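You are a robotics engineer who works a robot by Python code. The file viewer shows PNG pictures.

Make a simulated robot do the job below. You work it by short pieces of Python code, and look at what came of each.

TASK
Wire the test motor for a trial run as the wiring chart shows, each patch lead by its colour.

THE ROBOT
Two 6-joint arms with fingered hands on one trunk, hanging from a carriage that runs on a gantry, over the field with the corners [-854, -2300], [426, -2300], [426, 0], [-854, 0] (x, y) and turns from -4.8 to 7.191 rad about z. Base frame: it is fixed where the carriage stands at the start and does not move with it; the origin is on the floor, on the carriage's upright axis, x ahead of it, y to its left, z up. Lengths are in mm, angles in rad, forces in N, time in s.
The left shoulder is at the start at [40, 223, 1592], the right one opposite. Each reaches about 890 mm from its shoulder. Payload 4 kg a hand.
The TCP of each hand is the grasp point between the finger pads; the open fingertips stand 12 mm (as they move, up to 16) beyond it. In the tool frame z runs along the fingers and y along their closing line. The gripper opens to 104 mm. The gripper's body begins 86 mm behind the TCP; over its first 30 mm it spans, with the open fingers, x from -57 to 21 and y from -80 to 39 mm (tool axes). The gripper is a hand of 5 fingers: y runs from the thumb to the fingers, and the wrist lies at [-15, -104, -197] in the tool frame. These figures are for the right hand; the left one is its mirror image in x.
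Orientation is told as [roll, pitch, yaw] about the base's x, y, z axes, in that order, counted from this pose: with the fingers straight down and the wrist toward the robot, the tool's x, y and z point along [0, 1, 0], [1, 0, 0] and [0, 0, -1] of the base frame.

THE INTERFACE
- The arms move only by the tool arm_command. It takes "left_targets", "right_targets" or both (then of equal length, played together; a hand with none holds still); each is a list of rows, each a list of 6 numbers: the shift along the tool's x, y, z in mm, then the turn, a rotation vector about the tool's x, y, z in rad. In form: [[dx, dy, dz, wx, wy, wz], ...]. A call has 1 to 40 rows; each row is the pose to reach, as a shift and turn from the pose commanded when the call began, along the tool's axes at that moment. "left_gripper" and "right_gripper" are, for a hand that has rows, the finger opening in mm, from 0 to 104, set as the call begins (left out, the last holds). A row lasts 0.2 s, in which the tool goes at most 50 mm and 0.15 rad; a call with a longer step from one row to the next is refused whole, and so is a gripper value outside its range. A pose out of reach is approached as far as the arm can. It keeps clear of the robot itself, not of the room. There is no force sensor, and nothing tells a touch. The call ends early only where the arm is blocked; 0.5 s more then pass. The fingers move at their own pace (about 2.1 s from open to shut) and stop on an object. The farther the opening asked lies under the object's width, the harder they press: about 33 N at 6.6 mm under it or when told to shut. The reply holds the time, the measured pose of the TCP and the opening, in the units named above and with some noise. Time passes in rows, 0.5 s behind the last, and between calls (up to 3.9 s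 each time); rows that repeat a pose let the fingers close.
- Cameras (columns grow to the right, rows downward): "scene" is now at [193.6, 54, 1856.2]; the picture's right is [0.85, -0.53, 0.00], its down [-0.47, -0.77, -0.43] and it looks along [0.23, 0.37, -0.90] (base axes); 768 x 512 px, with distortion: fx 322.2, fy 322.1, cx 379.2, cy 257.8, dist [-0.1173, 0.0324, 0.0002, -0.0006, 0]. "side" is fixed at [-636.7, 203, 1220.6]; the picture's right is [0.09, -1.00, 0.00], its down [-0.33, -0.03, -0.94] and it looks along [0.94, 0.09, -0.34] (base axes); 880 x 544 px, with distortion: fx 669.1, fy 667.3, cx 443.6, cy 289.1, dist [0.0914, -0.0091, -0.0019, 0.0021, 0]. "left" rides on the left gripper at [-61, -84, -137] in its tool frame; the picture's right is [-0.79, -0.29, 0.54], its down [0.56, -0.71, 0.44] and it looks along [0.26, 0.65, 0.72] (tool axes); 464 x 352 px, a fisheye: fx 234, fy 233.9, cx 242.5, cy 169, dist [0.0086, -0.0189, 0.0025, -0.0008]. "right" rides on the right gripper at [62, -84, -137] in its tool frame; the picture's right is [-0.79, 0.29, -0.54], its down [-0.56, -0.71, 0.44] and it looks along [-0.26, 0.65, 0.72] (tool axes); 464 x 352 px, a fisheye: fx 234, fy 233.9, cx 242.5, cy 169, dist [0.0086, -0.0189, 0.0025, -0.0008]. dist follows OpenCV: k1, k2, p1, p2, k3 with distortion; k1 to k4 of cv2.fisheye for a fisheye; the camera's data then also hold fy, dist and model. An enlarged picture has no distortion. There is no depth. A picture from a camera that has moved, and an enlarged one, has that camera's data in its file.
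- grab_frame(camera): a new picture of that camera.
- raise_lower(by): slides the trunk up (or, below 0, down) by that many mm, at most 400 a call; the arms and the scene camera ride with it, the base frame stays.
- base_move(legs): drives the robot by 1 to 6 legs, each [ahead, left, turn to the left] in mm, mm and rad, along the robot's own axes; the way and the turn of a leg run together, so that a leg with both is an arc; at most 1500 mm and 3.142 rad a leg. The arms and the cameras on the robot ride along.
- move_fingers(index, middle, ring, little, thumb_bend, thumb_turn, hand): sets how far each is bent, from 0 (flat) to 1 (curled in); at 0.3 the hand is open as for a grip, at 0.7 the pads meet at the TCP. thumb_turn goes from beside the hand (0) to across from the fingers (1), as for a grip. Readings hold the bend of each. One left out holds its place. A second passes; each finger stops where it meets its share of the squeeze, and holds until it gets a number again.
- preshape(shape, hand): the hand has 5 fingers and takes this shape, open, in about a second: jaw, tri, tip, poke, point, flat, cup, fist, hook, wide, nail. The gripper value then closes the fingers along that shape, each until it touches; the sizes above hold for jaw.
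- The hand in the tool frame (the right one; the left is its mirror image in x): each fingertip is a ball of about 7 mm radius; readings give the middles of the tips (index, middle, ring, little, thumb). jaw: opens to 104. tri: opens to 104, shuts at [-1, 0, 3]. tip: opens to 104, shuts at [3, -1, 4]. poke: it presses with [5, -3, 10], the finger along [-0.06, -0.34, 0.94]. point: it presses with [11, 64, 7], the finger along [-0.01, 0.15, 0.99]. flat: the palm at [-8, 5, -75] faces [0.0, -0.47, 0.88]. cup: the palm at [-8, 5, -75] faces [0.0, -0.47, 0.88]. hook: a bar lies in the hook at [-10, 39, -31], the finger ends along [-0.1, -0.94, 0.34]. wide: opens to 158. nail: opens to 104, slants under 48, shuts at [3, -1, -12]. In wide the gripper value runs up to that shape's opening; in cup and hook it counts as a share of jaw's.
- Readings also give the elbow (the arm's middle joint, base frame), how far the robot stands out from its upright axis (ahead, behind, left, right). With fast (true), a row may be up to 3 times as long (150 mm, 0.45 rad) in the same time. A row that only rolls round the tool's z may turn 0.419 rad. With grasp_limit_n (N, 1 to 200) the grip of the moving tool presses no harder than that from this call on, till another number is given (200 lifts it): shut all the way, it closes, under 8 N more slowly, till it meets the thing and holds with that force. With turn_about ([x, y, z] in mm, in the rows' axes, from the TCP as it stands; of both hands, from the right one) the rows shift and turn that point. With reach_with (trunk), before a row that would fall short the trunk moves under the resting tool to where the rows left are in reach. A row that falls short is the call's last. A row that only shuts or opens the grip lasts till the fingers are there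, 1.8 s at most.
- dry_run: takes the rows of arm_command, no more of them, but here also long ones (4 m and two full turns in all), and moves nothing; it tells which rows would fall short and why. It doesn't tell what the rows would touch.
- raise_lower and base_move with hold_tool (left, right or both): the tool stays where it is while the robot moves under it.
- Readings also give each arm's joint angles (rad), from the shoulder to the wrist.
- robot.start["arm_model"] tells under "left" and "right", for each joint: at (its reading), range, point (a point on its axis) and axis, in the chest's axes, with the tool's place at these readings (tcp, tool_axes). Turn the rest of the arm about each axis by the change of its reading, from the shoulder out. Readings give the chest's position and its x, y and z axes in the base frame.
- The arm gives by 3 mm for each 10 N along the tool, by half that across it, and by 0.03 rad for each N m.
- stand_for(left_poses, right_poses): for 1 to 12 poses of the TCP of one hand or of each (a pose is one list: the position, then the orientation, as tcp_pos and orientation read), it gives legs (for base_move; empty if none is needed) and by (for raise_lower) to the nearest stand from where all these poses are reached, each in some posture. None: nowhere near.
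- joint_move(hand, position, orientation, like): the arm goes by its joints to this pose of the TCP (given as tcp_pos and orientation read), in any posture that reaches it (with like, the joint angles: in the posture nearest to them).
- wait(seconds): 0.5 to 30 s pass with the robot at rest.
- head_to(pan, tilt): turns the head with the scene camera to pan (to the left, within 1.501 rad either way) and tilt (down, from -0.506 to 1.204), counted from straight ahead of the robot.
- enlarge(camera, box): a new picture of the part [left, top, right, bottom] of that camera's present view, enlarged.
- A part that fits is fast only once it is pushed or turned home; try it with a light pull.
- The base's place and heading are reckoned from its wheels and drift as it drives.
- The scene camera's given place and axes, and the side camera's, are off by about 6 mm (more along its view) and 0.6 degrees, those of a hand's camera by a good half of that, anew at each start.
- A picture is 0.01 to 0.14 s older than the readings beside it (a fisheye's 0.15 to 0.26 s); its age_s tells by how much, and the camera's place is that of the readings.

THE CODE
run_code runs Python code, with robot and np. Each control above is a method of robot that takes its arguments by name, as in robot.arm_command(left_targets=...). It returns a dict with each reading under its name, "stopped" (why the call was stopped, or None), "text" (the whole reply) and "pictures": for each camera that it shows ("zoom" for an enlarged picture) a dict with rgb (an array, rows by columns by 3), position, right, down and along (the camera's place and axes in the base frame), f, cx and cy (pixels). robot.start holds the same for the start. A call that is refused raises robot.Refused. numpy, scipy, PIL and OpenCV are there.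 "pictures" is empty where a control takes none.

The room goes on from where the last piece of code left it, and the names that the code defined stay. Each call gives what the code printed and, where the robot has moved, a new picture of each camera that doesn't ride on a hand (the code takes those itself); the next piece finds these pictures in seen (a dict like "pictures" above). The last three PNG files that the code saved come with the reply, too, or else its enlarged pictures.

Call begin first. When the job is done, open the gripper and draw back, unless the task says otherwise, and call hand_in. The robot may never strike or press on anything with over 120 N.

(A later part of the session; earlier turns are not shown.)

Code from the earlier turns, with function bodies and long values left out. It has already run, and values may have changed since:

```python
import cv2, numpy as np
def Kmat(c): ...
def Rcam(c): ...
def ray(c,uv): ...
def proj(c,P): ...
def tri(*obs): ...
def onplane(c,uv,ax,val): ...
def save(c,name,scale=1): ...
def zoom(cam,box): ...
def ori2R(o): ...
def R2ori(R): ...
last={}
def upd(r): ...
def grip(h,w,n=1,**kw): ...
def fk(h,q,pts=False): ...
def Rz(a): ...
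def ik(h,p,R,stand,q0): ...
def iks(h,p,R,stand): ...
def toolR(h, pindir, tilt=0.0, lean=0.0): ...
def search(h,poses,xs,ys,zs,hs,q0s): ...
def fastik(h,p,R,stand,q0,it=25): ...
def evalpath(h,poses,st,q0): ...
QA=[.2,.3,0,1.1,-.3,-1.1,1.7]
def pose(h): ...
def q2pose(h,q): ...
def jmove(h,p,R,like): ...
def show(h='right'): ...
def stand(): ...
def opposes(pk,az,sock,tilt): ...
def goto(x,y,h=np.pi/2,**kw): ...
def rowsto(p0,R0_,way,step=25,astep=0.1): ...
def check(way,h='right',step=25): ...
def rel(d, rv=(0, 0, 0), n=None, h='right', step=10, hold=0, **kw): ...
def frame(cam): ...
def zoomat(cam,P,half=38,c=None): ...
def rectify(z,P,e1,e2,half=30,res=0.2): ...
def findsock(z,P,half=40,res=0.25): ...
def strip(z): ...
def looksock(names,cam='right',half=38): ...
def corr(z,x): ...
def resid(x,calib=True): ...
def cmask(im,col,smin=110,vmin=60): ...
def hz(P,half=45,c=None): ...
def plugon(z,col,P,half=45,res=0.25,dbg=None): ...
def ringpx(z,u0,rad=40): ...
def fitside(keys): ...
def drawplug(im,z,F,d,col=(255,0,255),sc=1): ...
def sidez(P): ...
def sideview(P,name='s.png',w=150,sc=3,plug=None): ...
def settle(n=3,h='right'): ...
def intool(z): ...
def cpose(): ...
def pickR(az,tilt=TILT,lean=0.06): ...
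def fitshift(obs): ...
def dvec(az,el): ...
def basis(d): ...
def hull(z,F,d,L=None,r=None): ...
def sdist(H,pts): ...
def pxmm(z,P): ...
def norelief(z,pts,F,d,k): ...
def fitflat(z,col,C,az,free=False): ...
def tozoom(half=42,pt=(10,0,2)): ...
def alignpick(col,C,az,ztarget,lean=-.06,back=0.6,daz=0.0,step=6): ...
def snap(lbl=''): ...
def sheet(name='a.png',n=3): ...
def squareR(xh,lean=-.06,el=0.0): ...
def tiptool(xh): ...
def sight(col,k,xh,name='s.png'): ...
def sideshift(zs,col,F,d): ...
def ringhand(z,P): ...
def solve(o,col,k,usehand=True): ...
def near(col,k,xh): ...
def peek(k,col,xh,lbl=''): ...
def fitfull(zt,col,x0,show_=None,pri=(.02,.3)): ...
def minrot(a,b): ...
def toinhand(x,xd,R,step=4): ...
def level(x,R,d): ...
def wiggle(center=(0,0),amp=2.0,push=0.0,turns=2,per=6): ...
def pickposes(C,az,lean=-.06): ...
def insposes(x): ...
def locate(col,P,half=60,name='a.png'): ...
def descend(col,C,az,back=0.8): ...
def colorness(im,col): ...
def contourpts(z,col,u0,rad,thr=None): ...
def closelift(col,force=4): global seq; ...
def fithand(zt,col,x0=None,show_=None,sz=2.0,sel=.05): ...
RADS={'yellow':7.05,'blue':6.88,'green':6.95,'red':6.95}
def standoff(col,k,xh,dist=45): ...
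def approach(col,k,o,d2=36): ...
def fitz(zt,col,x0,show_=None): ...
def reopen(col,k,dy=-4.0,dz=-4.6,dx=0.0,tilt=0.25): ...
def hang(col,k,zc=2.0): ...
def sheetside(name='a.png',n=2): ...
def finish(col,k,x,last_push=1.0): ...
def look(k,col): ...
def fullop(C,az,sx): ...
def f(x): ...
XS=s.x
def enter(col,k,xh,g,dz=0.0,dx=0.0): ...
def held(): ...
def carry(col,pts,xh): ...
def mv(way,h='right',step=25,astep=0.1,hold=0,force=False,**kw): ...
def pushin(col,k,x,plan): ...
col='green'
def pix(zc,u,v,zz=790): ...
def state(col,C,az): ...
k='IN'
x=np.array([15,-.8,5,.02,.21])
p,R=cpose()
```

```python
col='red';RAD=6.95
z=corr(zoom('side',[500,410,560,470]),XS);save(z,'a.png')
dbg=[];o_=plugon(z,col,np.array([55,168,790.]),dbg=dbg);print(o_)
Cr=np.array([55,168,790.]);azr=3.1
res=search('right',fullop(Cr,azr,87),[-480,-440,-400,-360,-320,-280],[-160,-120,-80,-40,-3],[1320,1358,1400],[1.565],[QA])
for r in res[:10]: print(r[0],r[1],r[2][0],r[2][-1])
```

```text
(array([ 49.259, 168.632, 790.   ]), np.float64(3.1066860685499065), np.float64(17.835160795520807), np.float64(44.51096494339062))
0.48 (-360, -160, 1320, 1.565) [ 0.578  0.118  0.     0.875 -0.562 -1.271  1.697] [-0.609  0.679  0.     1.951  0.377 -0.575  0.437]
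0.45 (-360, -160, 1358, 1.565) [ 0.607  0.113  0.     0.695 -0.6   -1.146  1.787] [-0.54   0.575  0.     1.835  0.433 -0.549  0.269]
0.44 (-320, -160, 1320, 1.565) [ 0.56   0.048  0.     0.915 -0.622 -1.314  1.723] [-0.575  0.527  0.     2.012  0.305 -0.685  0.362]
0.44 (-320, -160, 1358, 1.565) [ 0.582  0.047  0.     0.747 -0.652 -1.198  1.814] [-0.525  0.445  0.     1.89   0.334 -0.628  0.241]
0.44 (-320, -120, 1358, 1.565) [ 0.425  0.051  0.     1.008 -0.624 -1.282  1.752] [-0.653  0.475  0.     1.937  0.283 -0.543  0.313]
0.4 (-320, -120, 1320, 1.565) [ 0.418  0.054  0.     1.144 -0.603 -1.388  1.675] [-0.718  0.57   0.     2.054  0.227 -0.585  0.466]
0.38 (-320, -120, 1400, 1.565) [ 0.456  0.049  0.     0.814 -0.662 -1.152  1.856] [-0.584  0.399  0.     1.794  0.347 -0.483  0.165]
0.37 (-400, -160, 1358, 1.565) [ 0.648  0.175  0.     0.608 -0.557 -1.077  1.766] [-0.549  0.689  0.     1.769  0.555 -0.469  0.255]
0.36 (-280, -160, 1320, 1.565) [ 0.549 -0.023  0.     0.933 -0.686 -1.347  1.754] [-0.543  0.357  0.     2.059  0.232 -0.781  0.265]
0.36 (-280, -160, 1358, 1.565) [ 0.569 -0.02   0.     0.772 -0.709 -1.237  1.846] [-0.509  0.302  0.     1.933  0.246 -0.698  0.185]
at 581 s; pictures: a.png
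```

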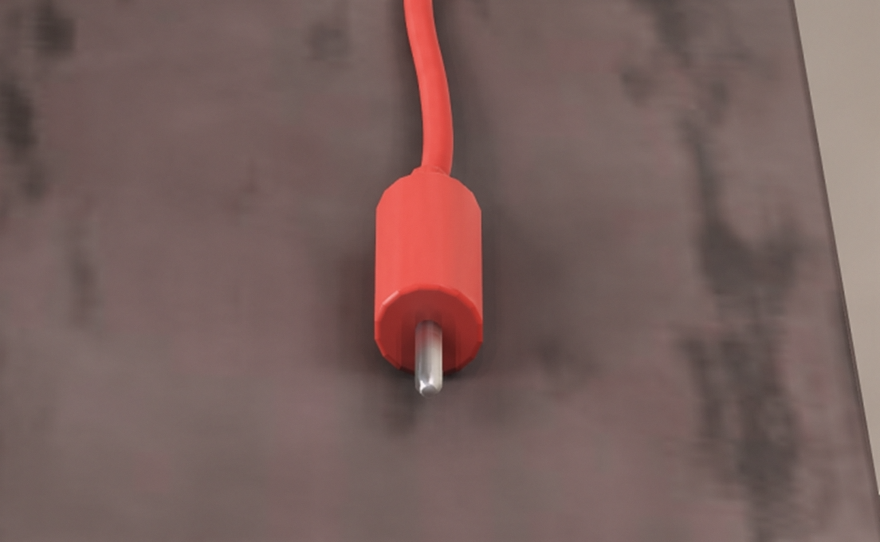

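```python
mv([([320,370,915],toolR('right',1.7,0.14,0))],hold=1)
goto(-340,-135);show()
way=[([110,230,895],toolR('right',2.3,0.12,0)),([85,185,865],toolR('right',2.85,0.12,0))]
print(check(way));mv(way,hold=1);upd(robot.wait(seconds=.5))
C,az=locate(col,[53,168]);az%=2*np.pi;print(C,az)
z=hz(C,40);print(fitflat(z,col,C,az,free=True))
```

```text
right [126.6, 259.3, 913.2] [0.138, -0.003, 0.127] w 26.6 q [-0.11, 0.368, 0.0, 1.908, -0.274, -1.618, 1.522] st [-345.3   -132.7   1358.1      1.566] t 584.2
(np.float64(0.44323598645135265), array([-0.585,  0.713,  0.   ,  2.07 ,  0.061, -0.938,  1.146]))
red [ 52.513 166.661   3.113] 0.9
[ 52.513 166.661 790.   ] 3.1128697243252925
(array([ 52.456, 166.628,   3.109,  27.726,   7.064]), 0.95)
at 588 s; pictures: scene, side, a.png
```

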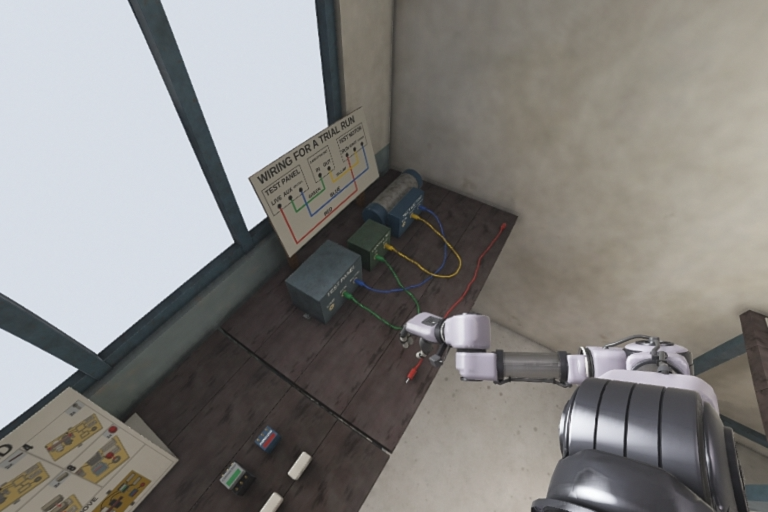

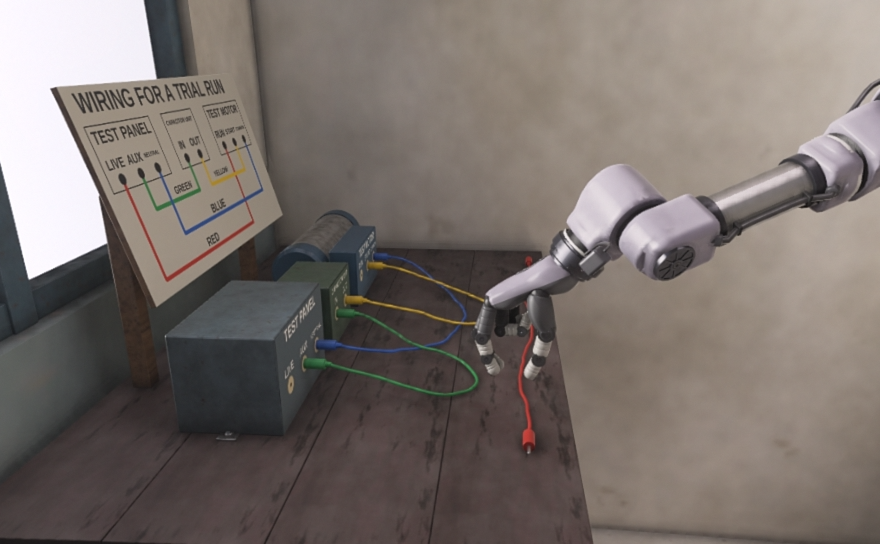

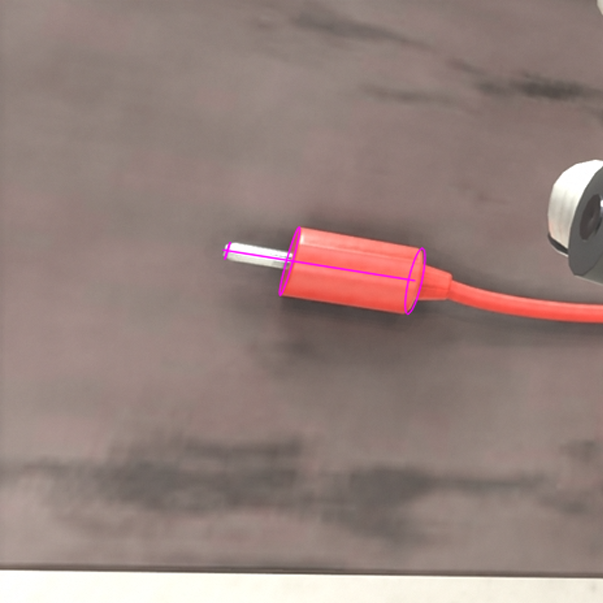

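```python
RADS['red']=RAD=7.03
grip('right',26)
way=[([C[0],C[1],835],pickR(az,lean=-.06)),([C[0],C[1],808],pickR(az,lean=-.06))]
print(check(way))
mv(way,step=15,astep=.09,hold=1);upd(robot.wait(seconds=.5))
C,az=descend(col,C,az,back=1.0);print(C,az)
```

```text
(np.float64(0.43516694306255954), array([-0.717,  0.683,  0.   ,  2.022,  0.276, -0.54 ,  0.523]))
plug [ 52.388 165.03    3.1  ] 0.77 move [ 2.002 -1.271 -8.088]
plug [ 53.423 165.325   3.101] 0.85 move [-0.584 -0.098 -9.671]
tcp [ 52.532 164.43  793.098] plug centre: along 0.8 across 0.0 0.59
[ 51.722 164.464 790.   ] 3.096924330538726
at 593 s; pictures: scene, side, b.png, s.png
```

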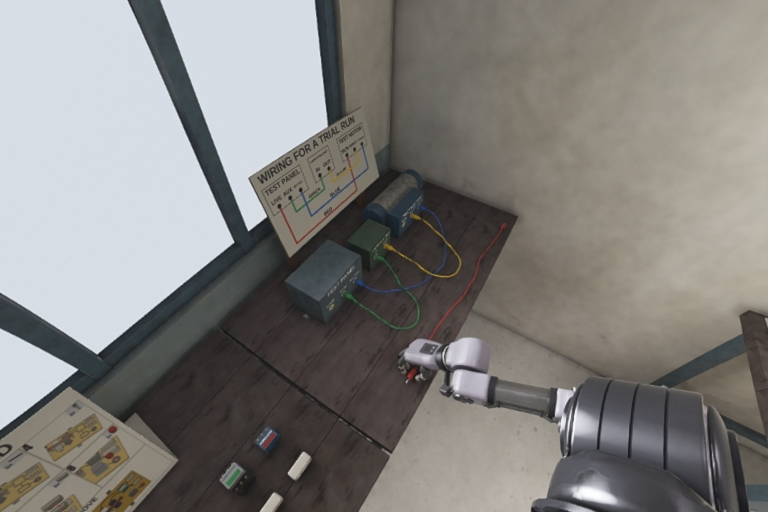

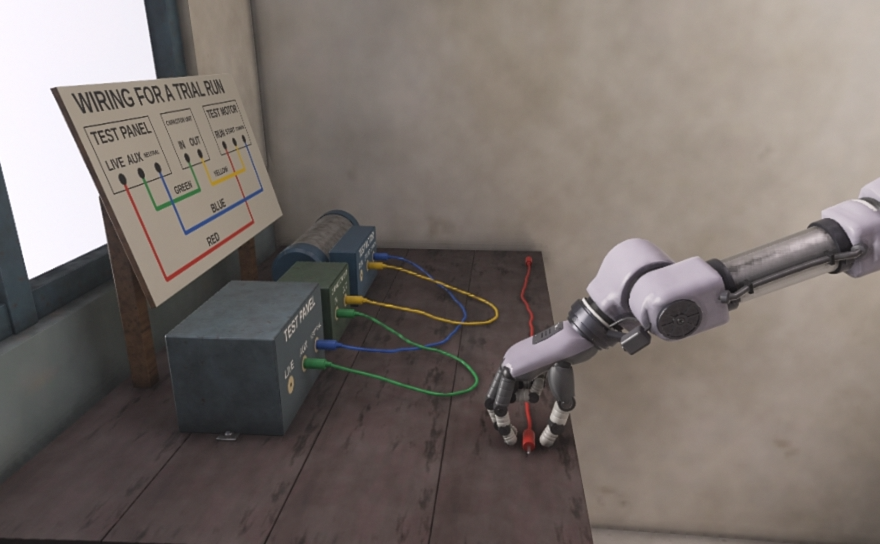

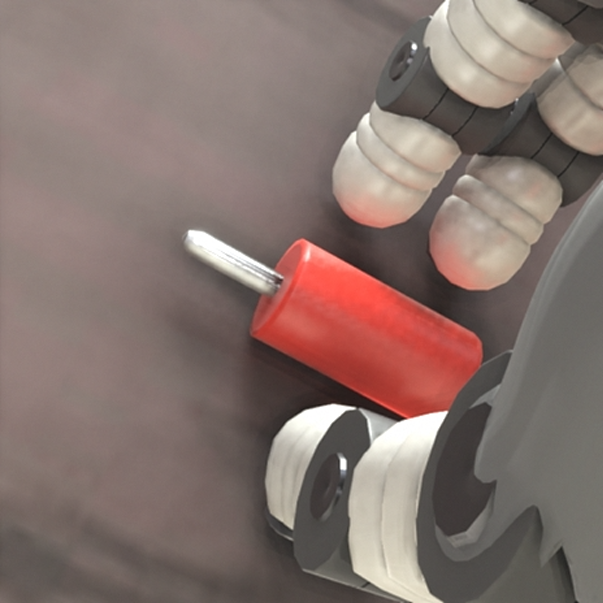

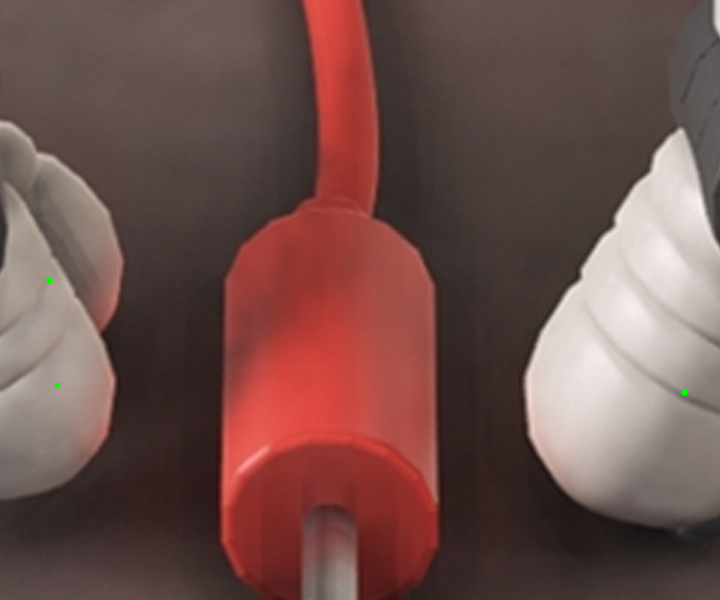

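```python
d=dvec(az,0);rel(-d*.7+[0,0,-.4],n=1);upd(robot.wait(seconds=.5));print(cpose()[0])
xh=closelift(col);print(held())
upd(robot.wait(seconds=.7));zt=snap('w');print(fithand(zt,col),held(),np.array(last['right_fingertips'])[[0,1,4]].ravel())
sheet(n=3)
```

```text
[ 52.549 164.569 792.861]
(array([13.849, -4.992,  5.094, -0.063,  0.079]), 244) 6.5
[13.742 -4.567  5.687 -0.051  0.08 ] 256 6.1 [  5.8   5.8   4.3  -9.7   8.1   3.8   0.1 -17.7   3.5] [ 53.543 165.953 800.601]
24.65
(array([13.773, -4.653,  5.554, -0.052,  0.08 ]), 254) 24.65 [  5.8   5.8   4.3  -9.7   8.1   3.8   0.1 -17.7   3.5]
at 599 s; pictures: scene, side, b.png, a.png
```

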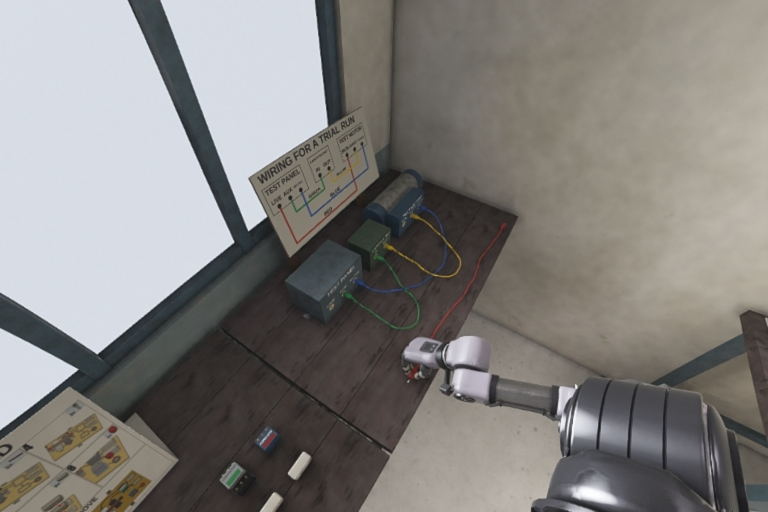

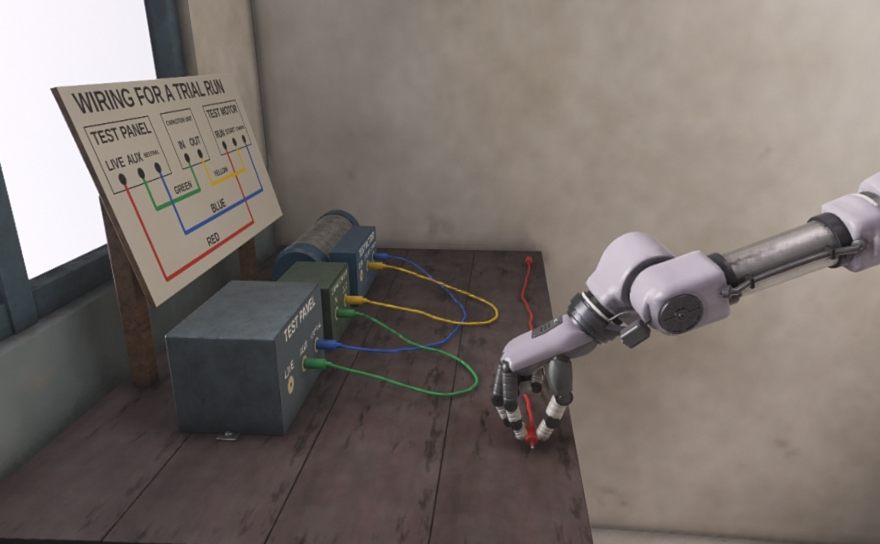

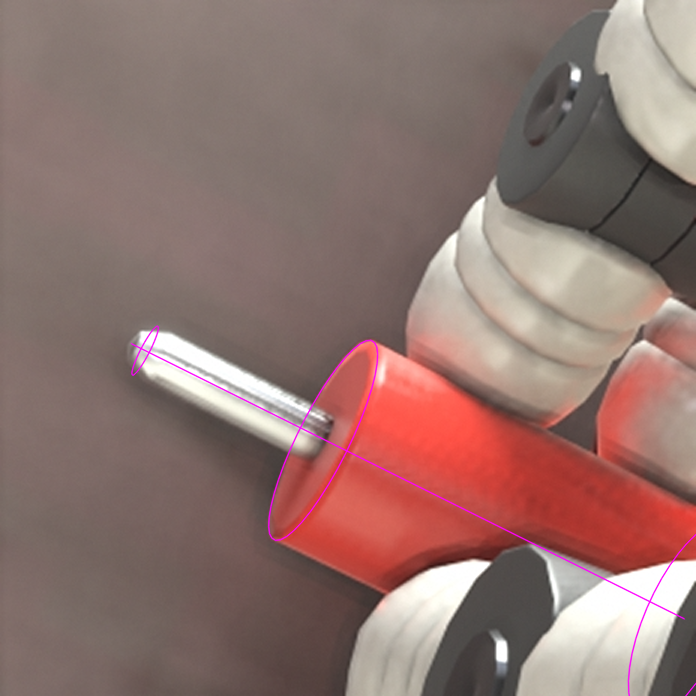

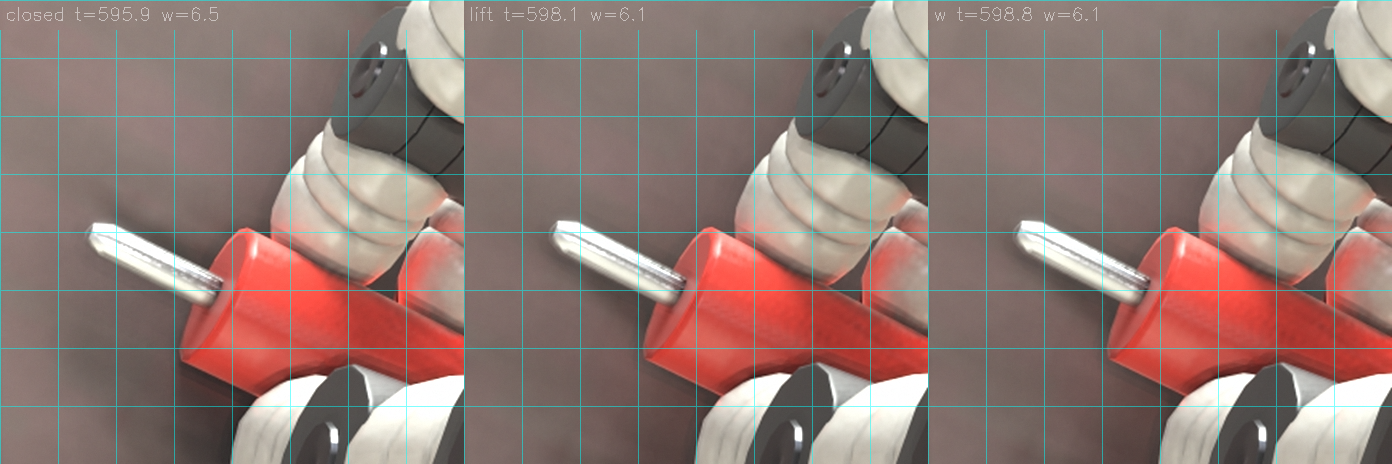

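```python
k='LIVE';seq=[]
xh=carry(col,[([60,205,812],2.75),([68,255,822],2.3),([78,315,832],1.9),([88,372,834],np.pi/2)],xh)
sheet(n=4)
```

```text
[13.589 -4.315  5.999 -0.045  0.064] 285 24.6
[13.546 -4.284  6.176 -0.056  0.071] 301 24.6
[13.345 -3.849  7.192 -0.054  0.088] 303 24.6
[13.216 -3.658  7.576 -0.051  0.084] 292 24.6
at 605 s; pictures: scene, side, a.png
```

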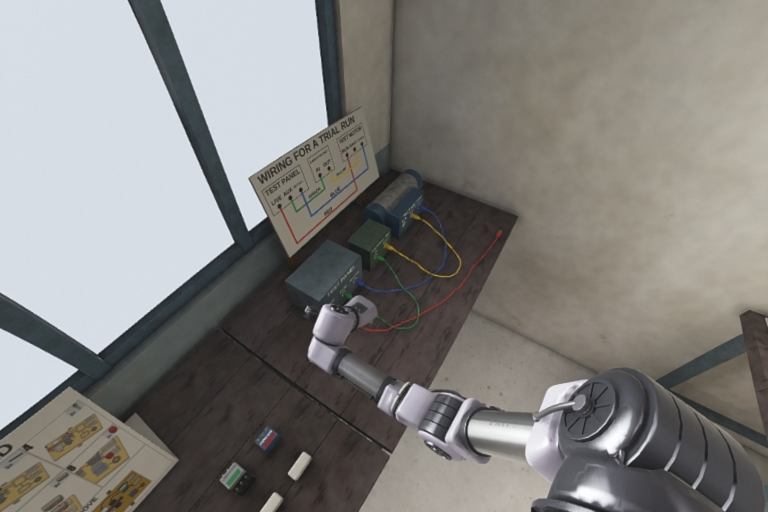

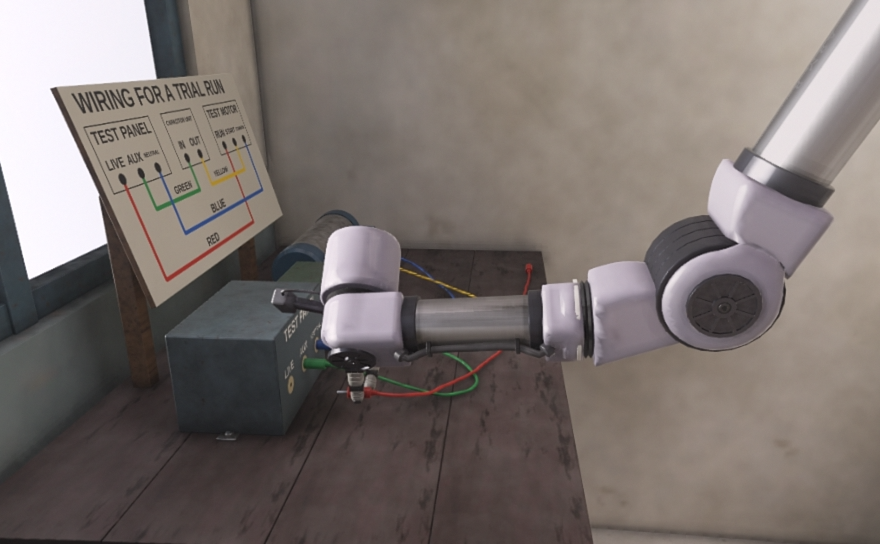

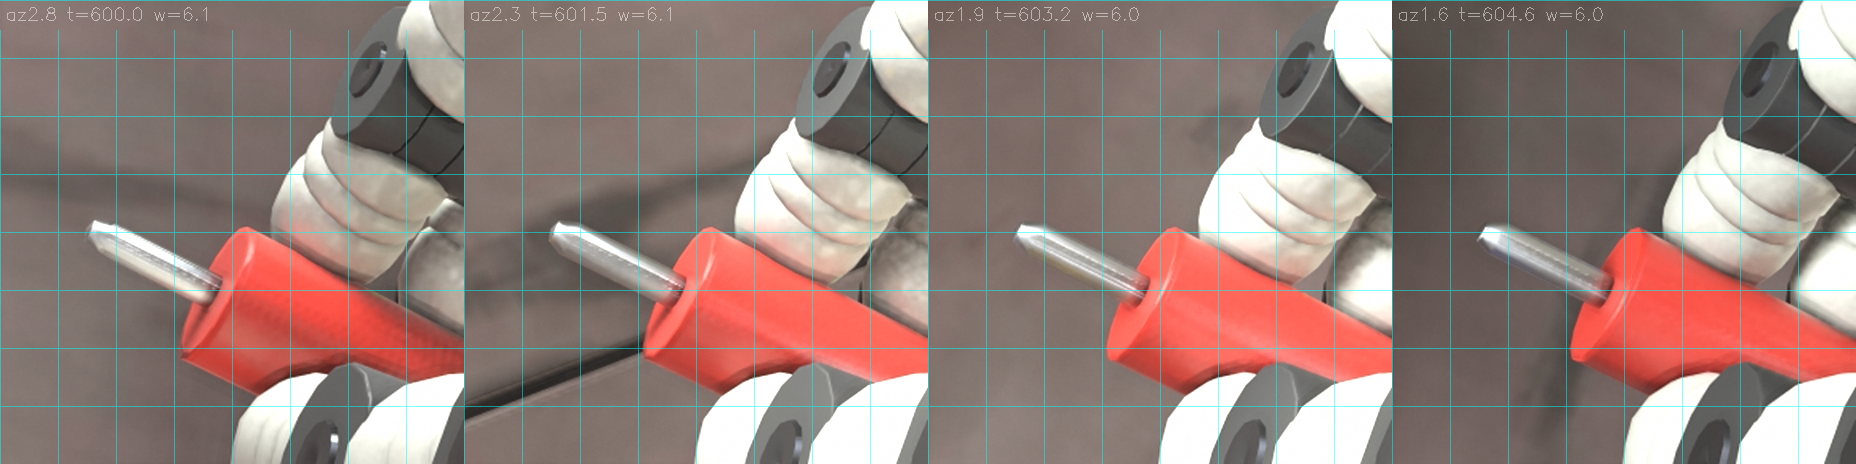

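```python
xh,n=fithand(snap(),col);print(xh,n)
o=standoff(col,k,xh,42)
```

```text
[13.218 -3.656  7.602 -0.051  0.086] 291
in hand [13.512 -3.42   8.103 -0.004  0.101] 280 w 5.3 tip [ 88.684 418.159 832.872] dir [ 0.048  0.999 -0.011] t 605.9
side shift [-0.978 -0.764] 52 tip [ 87.654 418.602 834.366] [0.2, 0.2] side dz 1.79 gap 40.76
sock [ 87.353 459.597 832.686] [0.2, 0.2] area ratio 0.95 S-T [-0.301 40.995 -1.68 ]
at 606 s; pictures: scene, side, s.png, b.png
```

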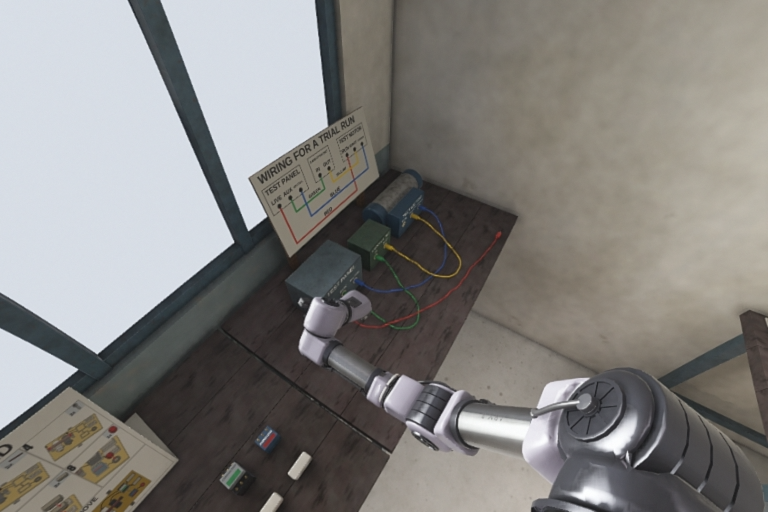

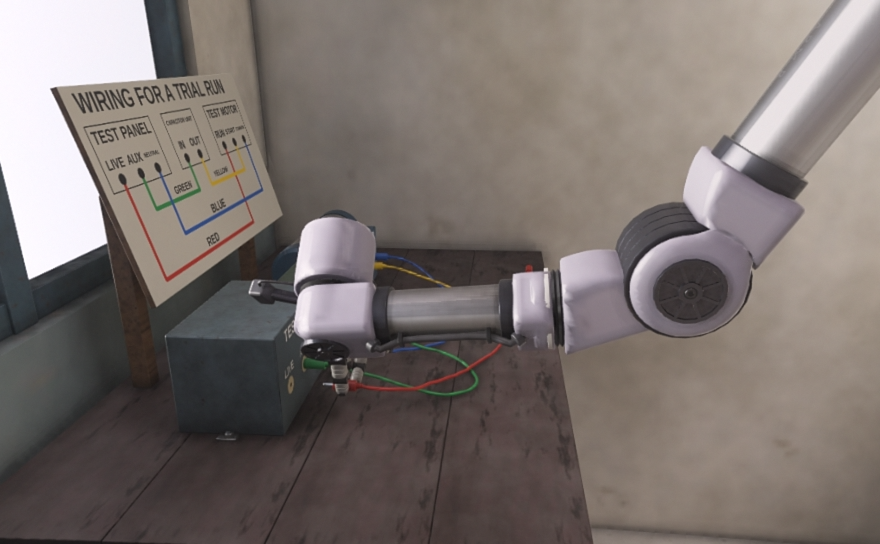

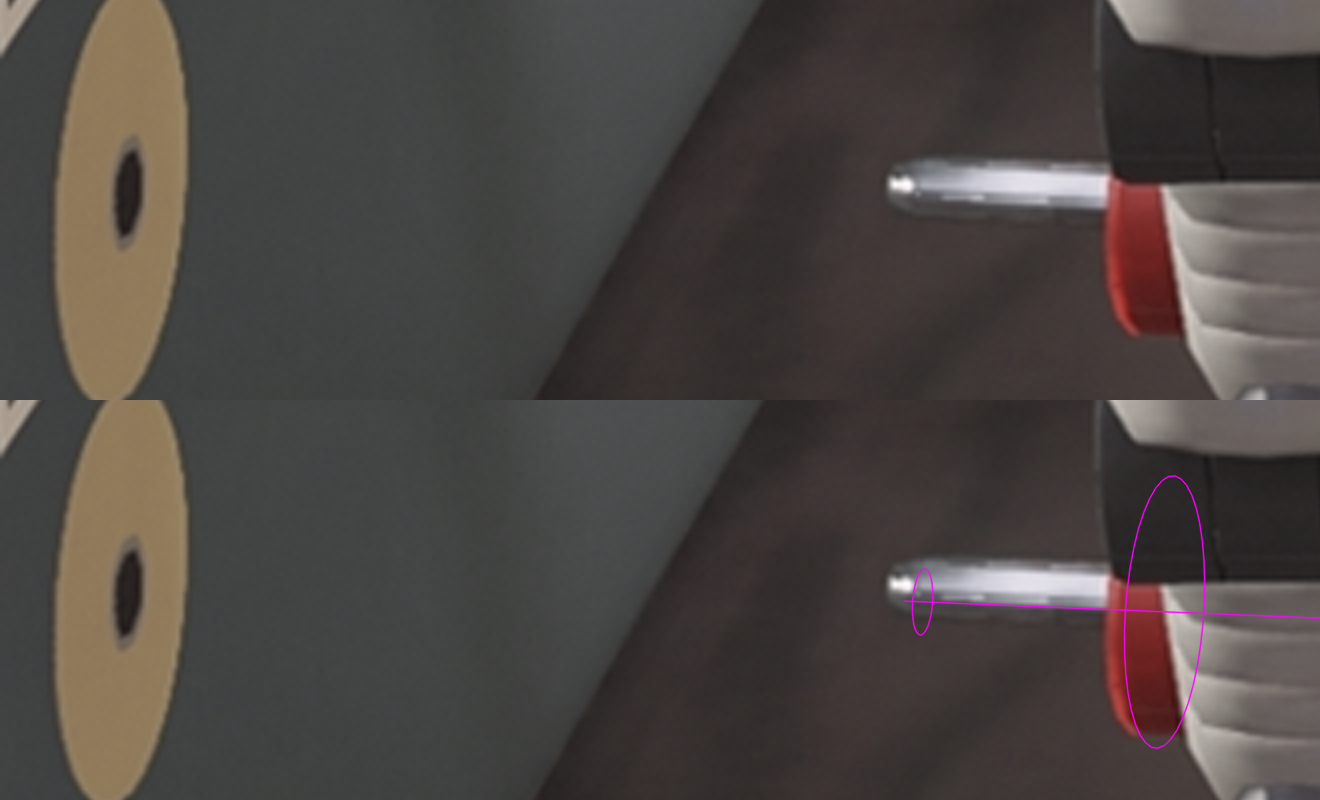

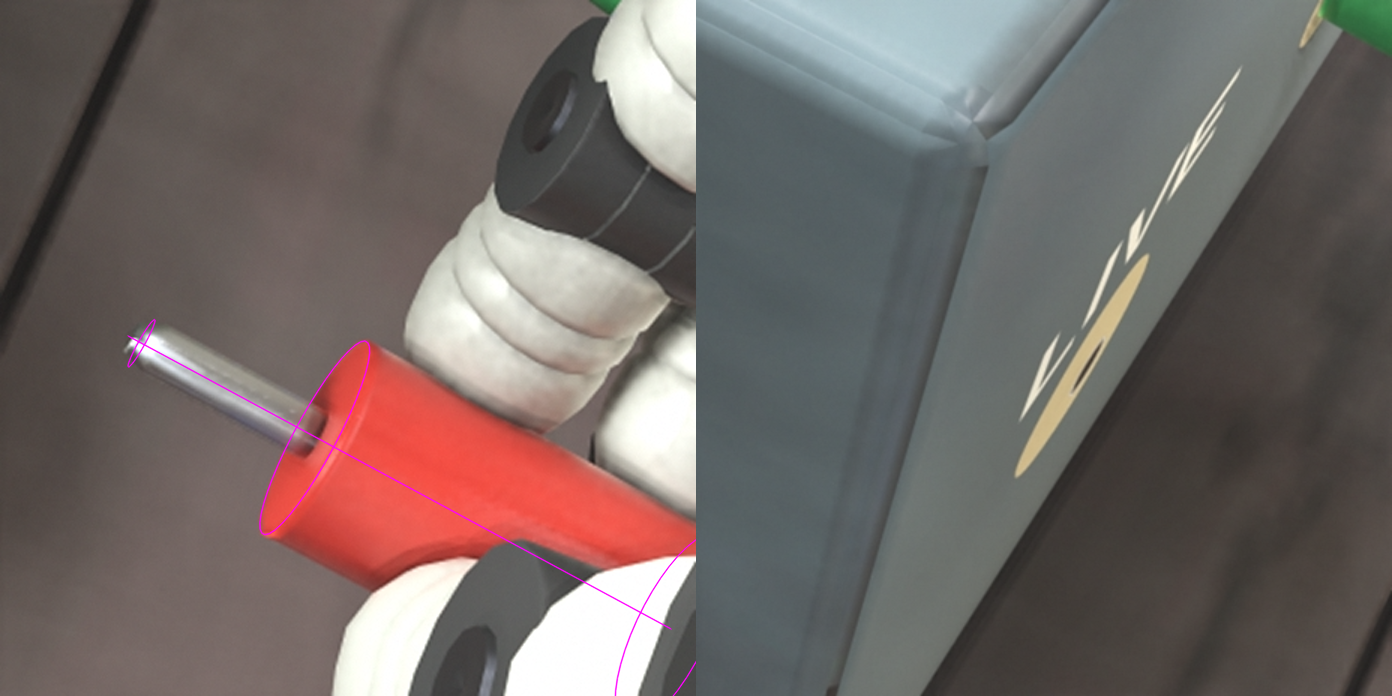

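```python
o=standoff(col,k,o['xh'],42)
```

```text
in hand [13.128 -3.861  8.24  -0.031  0.115] 277 w 5.7 tip [ 87.4   415.218 829.473] dir [-0.028  0.999 -0.016] t 607.3
side shift [-2.014 -1.324] 85 tip [ 85.394 416.072 832.29 ] [0.5, 0.5] side dz -1.50 gap 42.16
sock [ 86.498 458.776 833.292] [0.3, 0.3] area ratio 0.98 S-T [ 1.104 42.704  1.002]
at 607 s; pictures: scene, side, s.png, b.png
```

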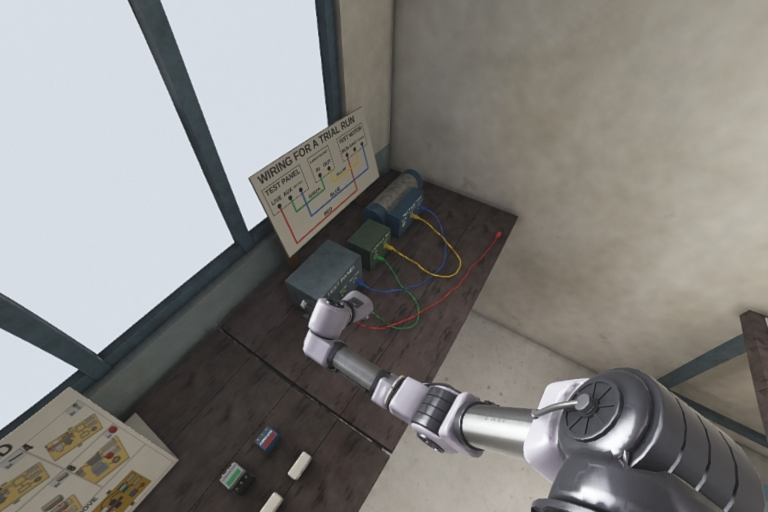

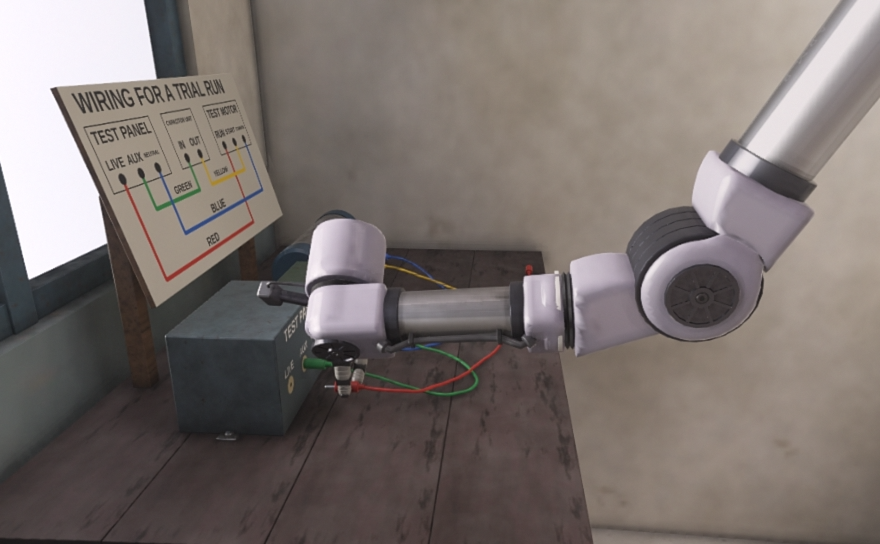

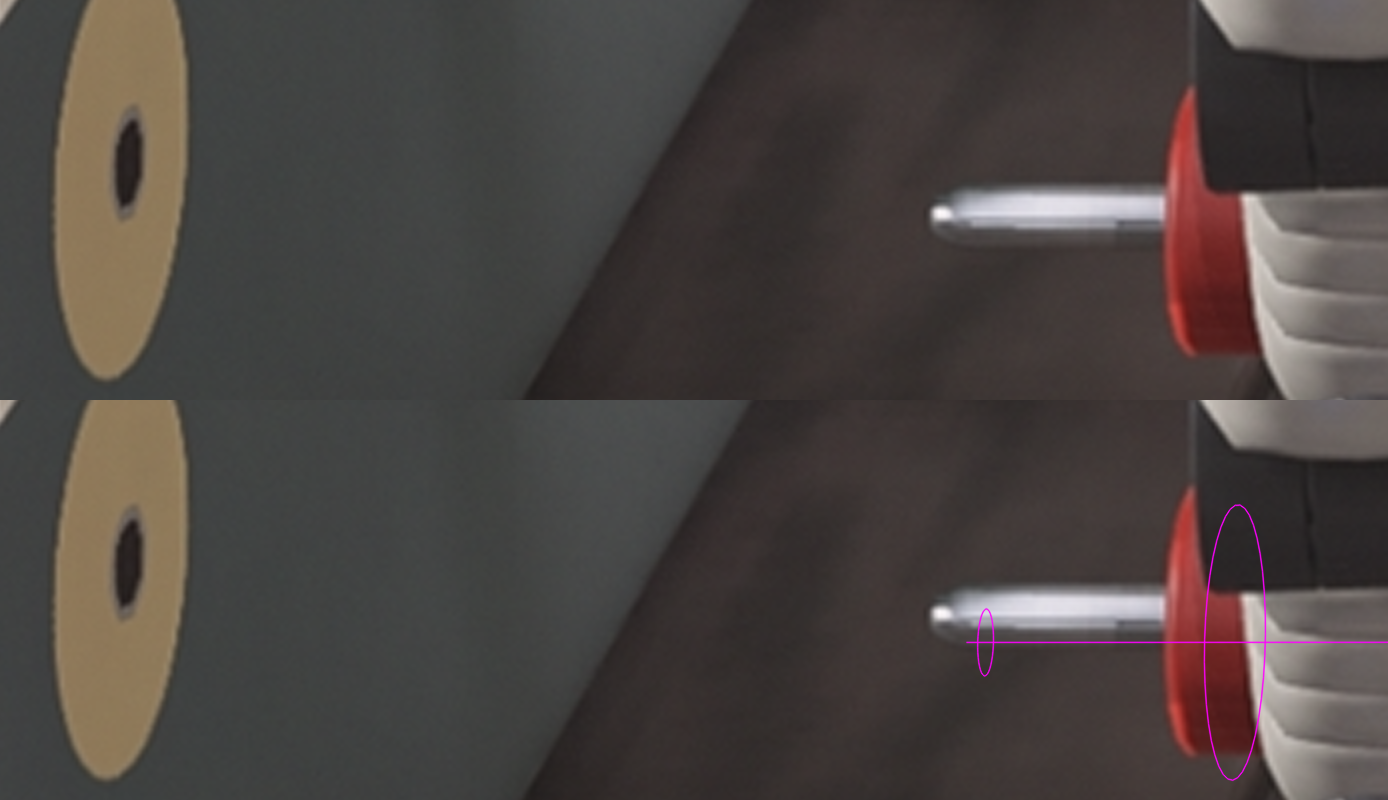

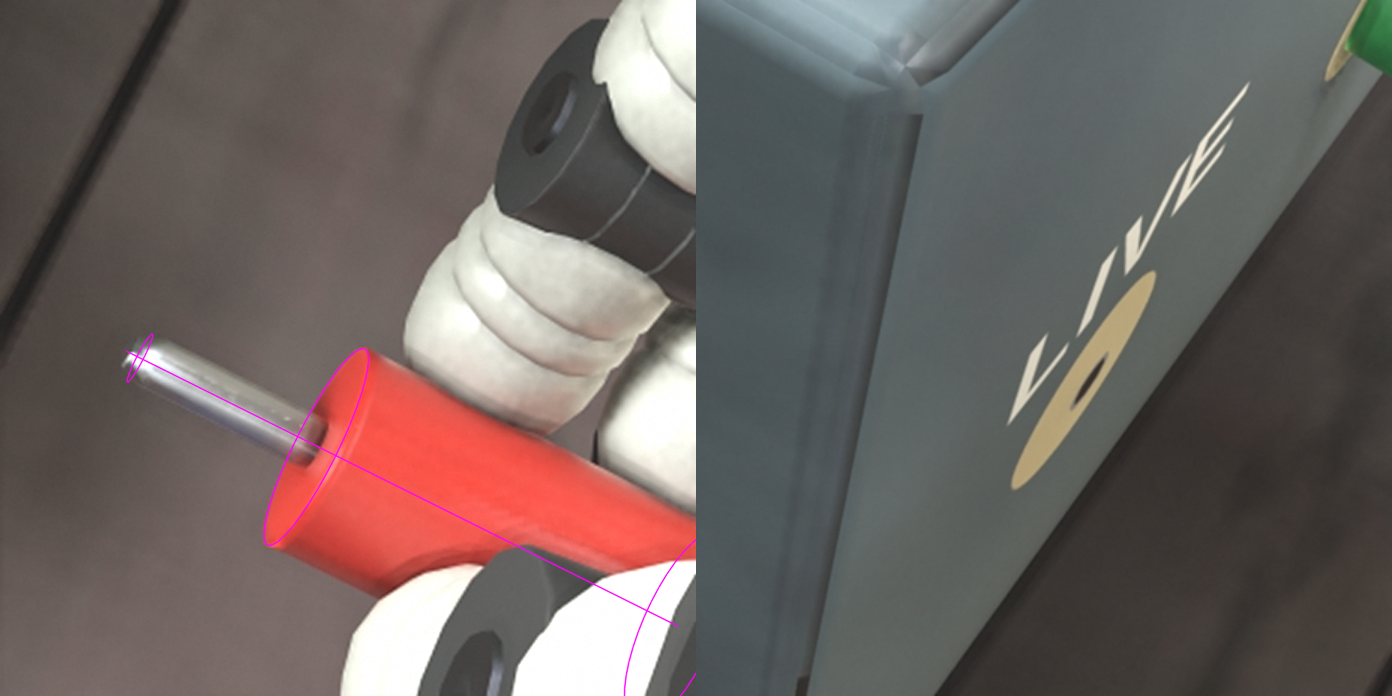

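```python
e=o['S']-o['Tt'];rel([e[0],e[1]-3.8,e[2]],step=8);upd(robot.wait(seconds=.5));seq=[];g,dz=peek(k,col,o['xh'],'near');sheet(n=1)
```

```text
near face gap 18.2  face dz 1.64 62 w 5.7 tcp [ 94.662 426.405 837.742] t 609.3
at 609 s; pictures: scene, side, a.png
```

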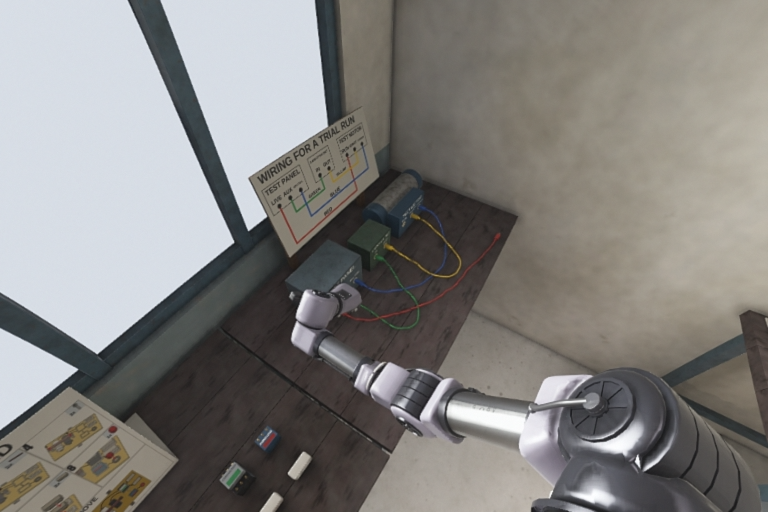

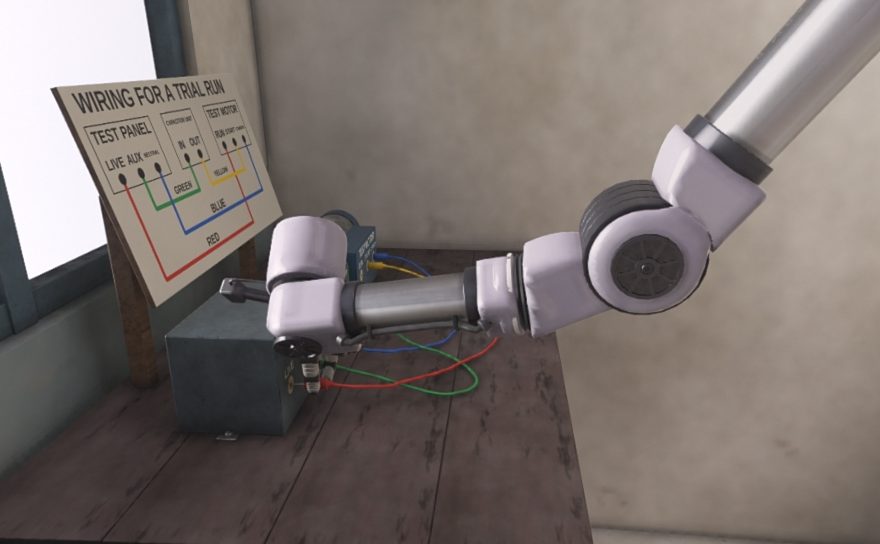

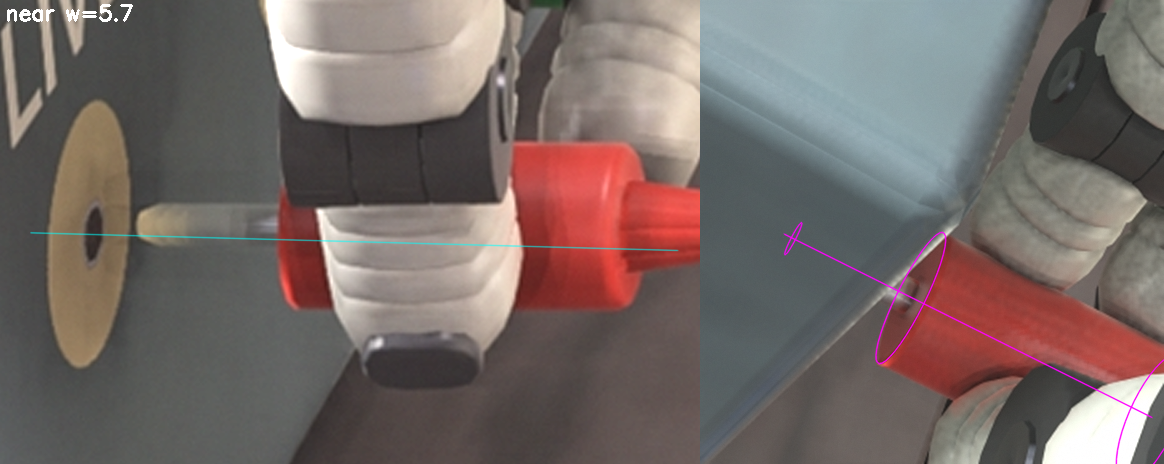

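```python
for i in range(2):
    zh,zt,p,R=tozoom(30,(14,0,2));print(p,p+R@tiptool(o['xh']),'expected',np.array([87.4,415.218,829.473])+e-[0,3.8,0])
```

```text
[ 94.662 426.405 837.742] [ 90.828 454.291 830.423] expected [ 88.504 454.122 830.475]
[ 94.662 426.405 837.742] [ 90.828 454.291 830.423] expected [ 88.504 454.122 830.475]
at 609 s; pictures: 1646_zoom.png, 1648_zoom.png
```

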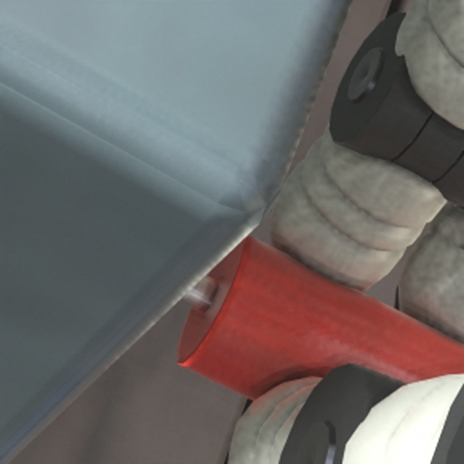

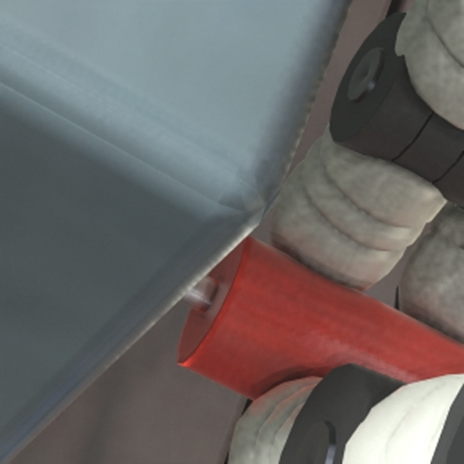

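```python
rel([-1.9,1.2,0],n=1);upd(robot.wait(seconds=.5));seq=[];g,dz=peek(k,col,o['xh'],'near');sheet(n=1);p,R=cpose();print(p+R@tiptool(o['xh']))
```

```text
near face gap 16.5  face dz 0.68 60 w 5.4 tcp [ 91.236 427.319 838.615] t 610.5
[ 87.425 455.211 831.305]
at 610 s; pictures: scene, side, a.png
```

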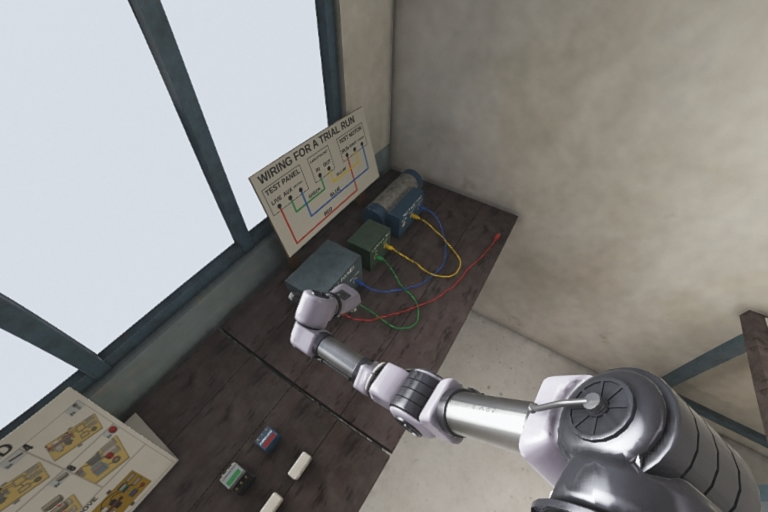

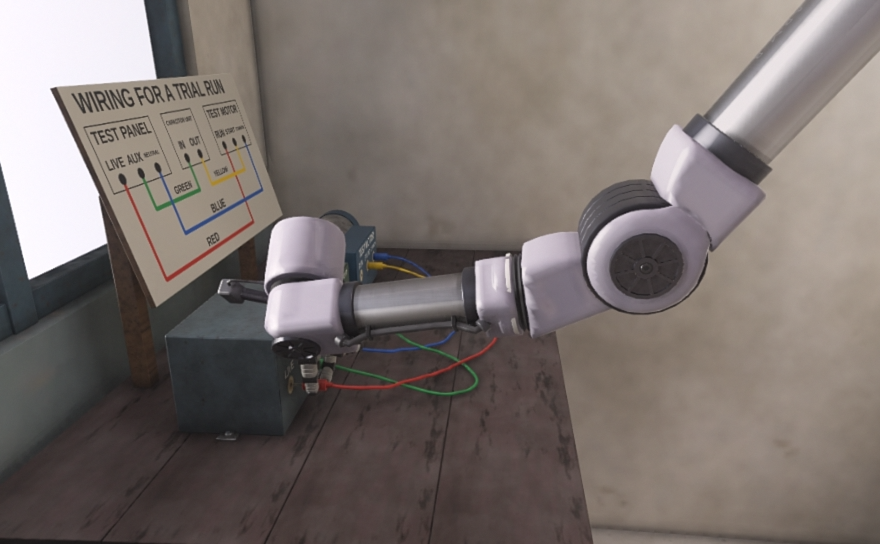

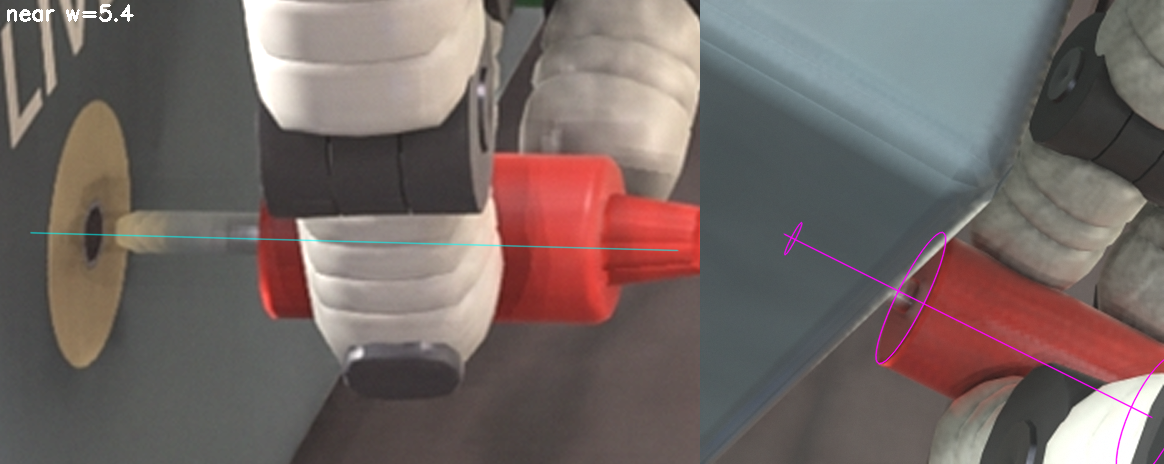

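```python
g=enter(col,k,o['xh'],g,-0.4,0.3)
```

```text
in face gap 11.6  face dz 0.46 56 w 5.4 tcp [ 91.993 434.874 836.129] t 611.7
wig face gap 10.3  face dz -0.02 47 w 5.0 tcp [ 91.948 437.056 837.255] t 613.2
wig face gap 9.7  face dz -3.72 38 w 5.0 tcp [ 92.216 435.185 836.404] t 614.7
at 615 s; pictures: scene, side, a.png
```

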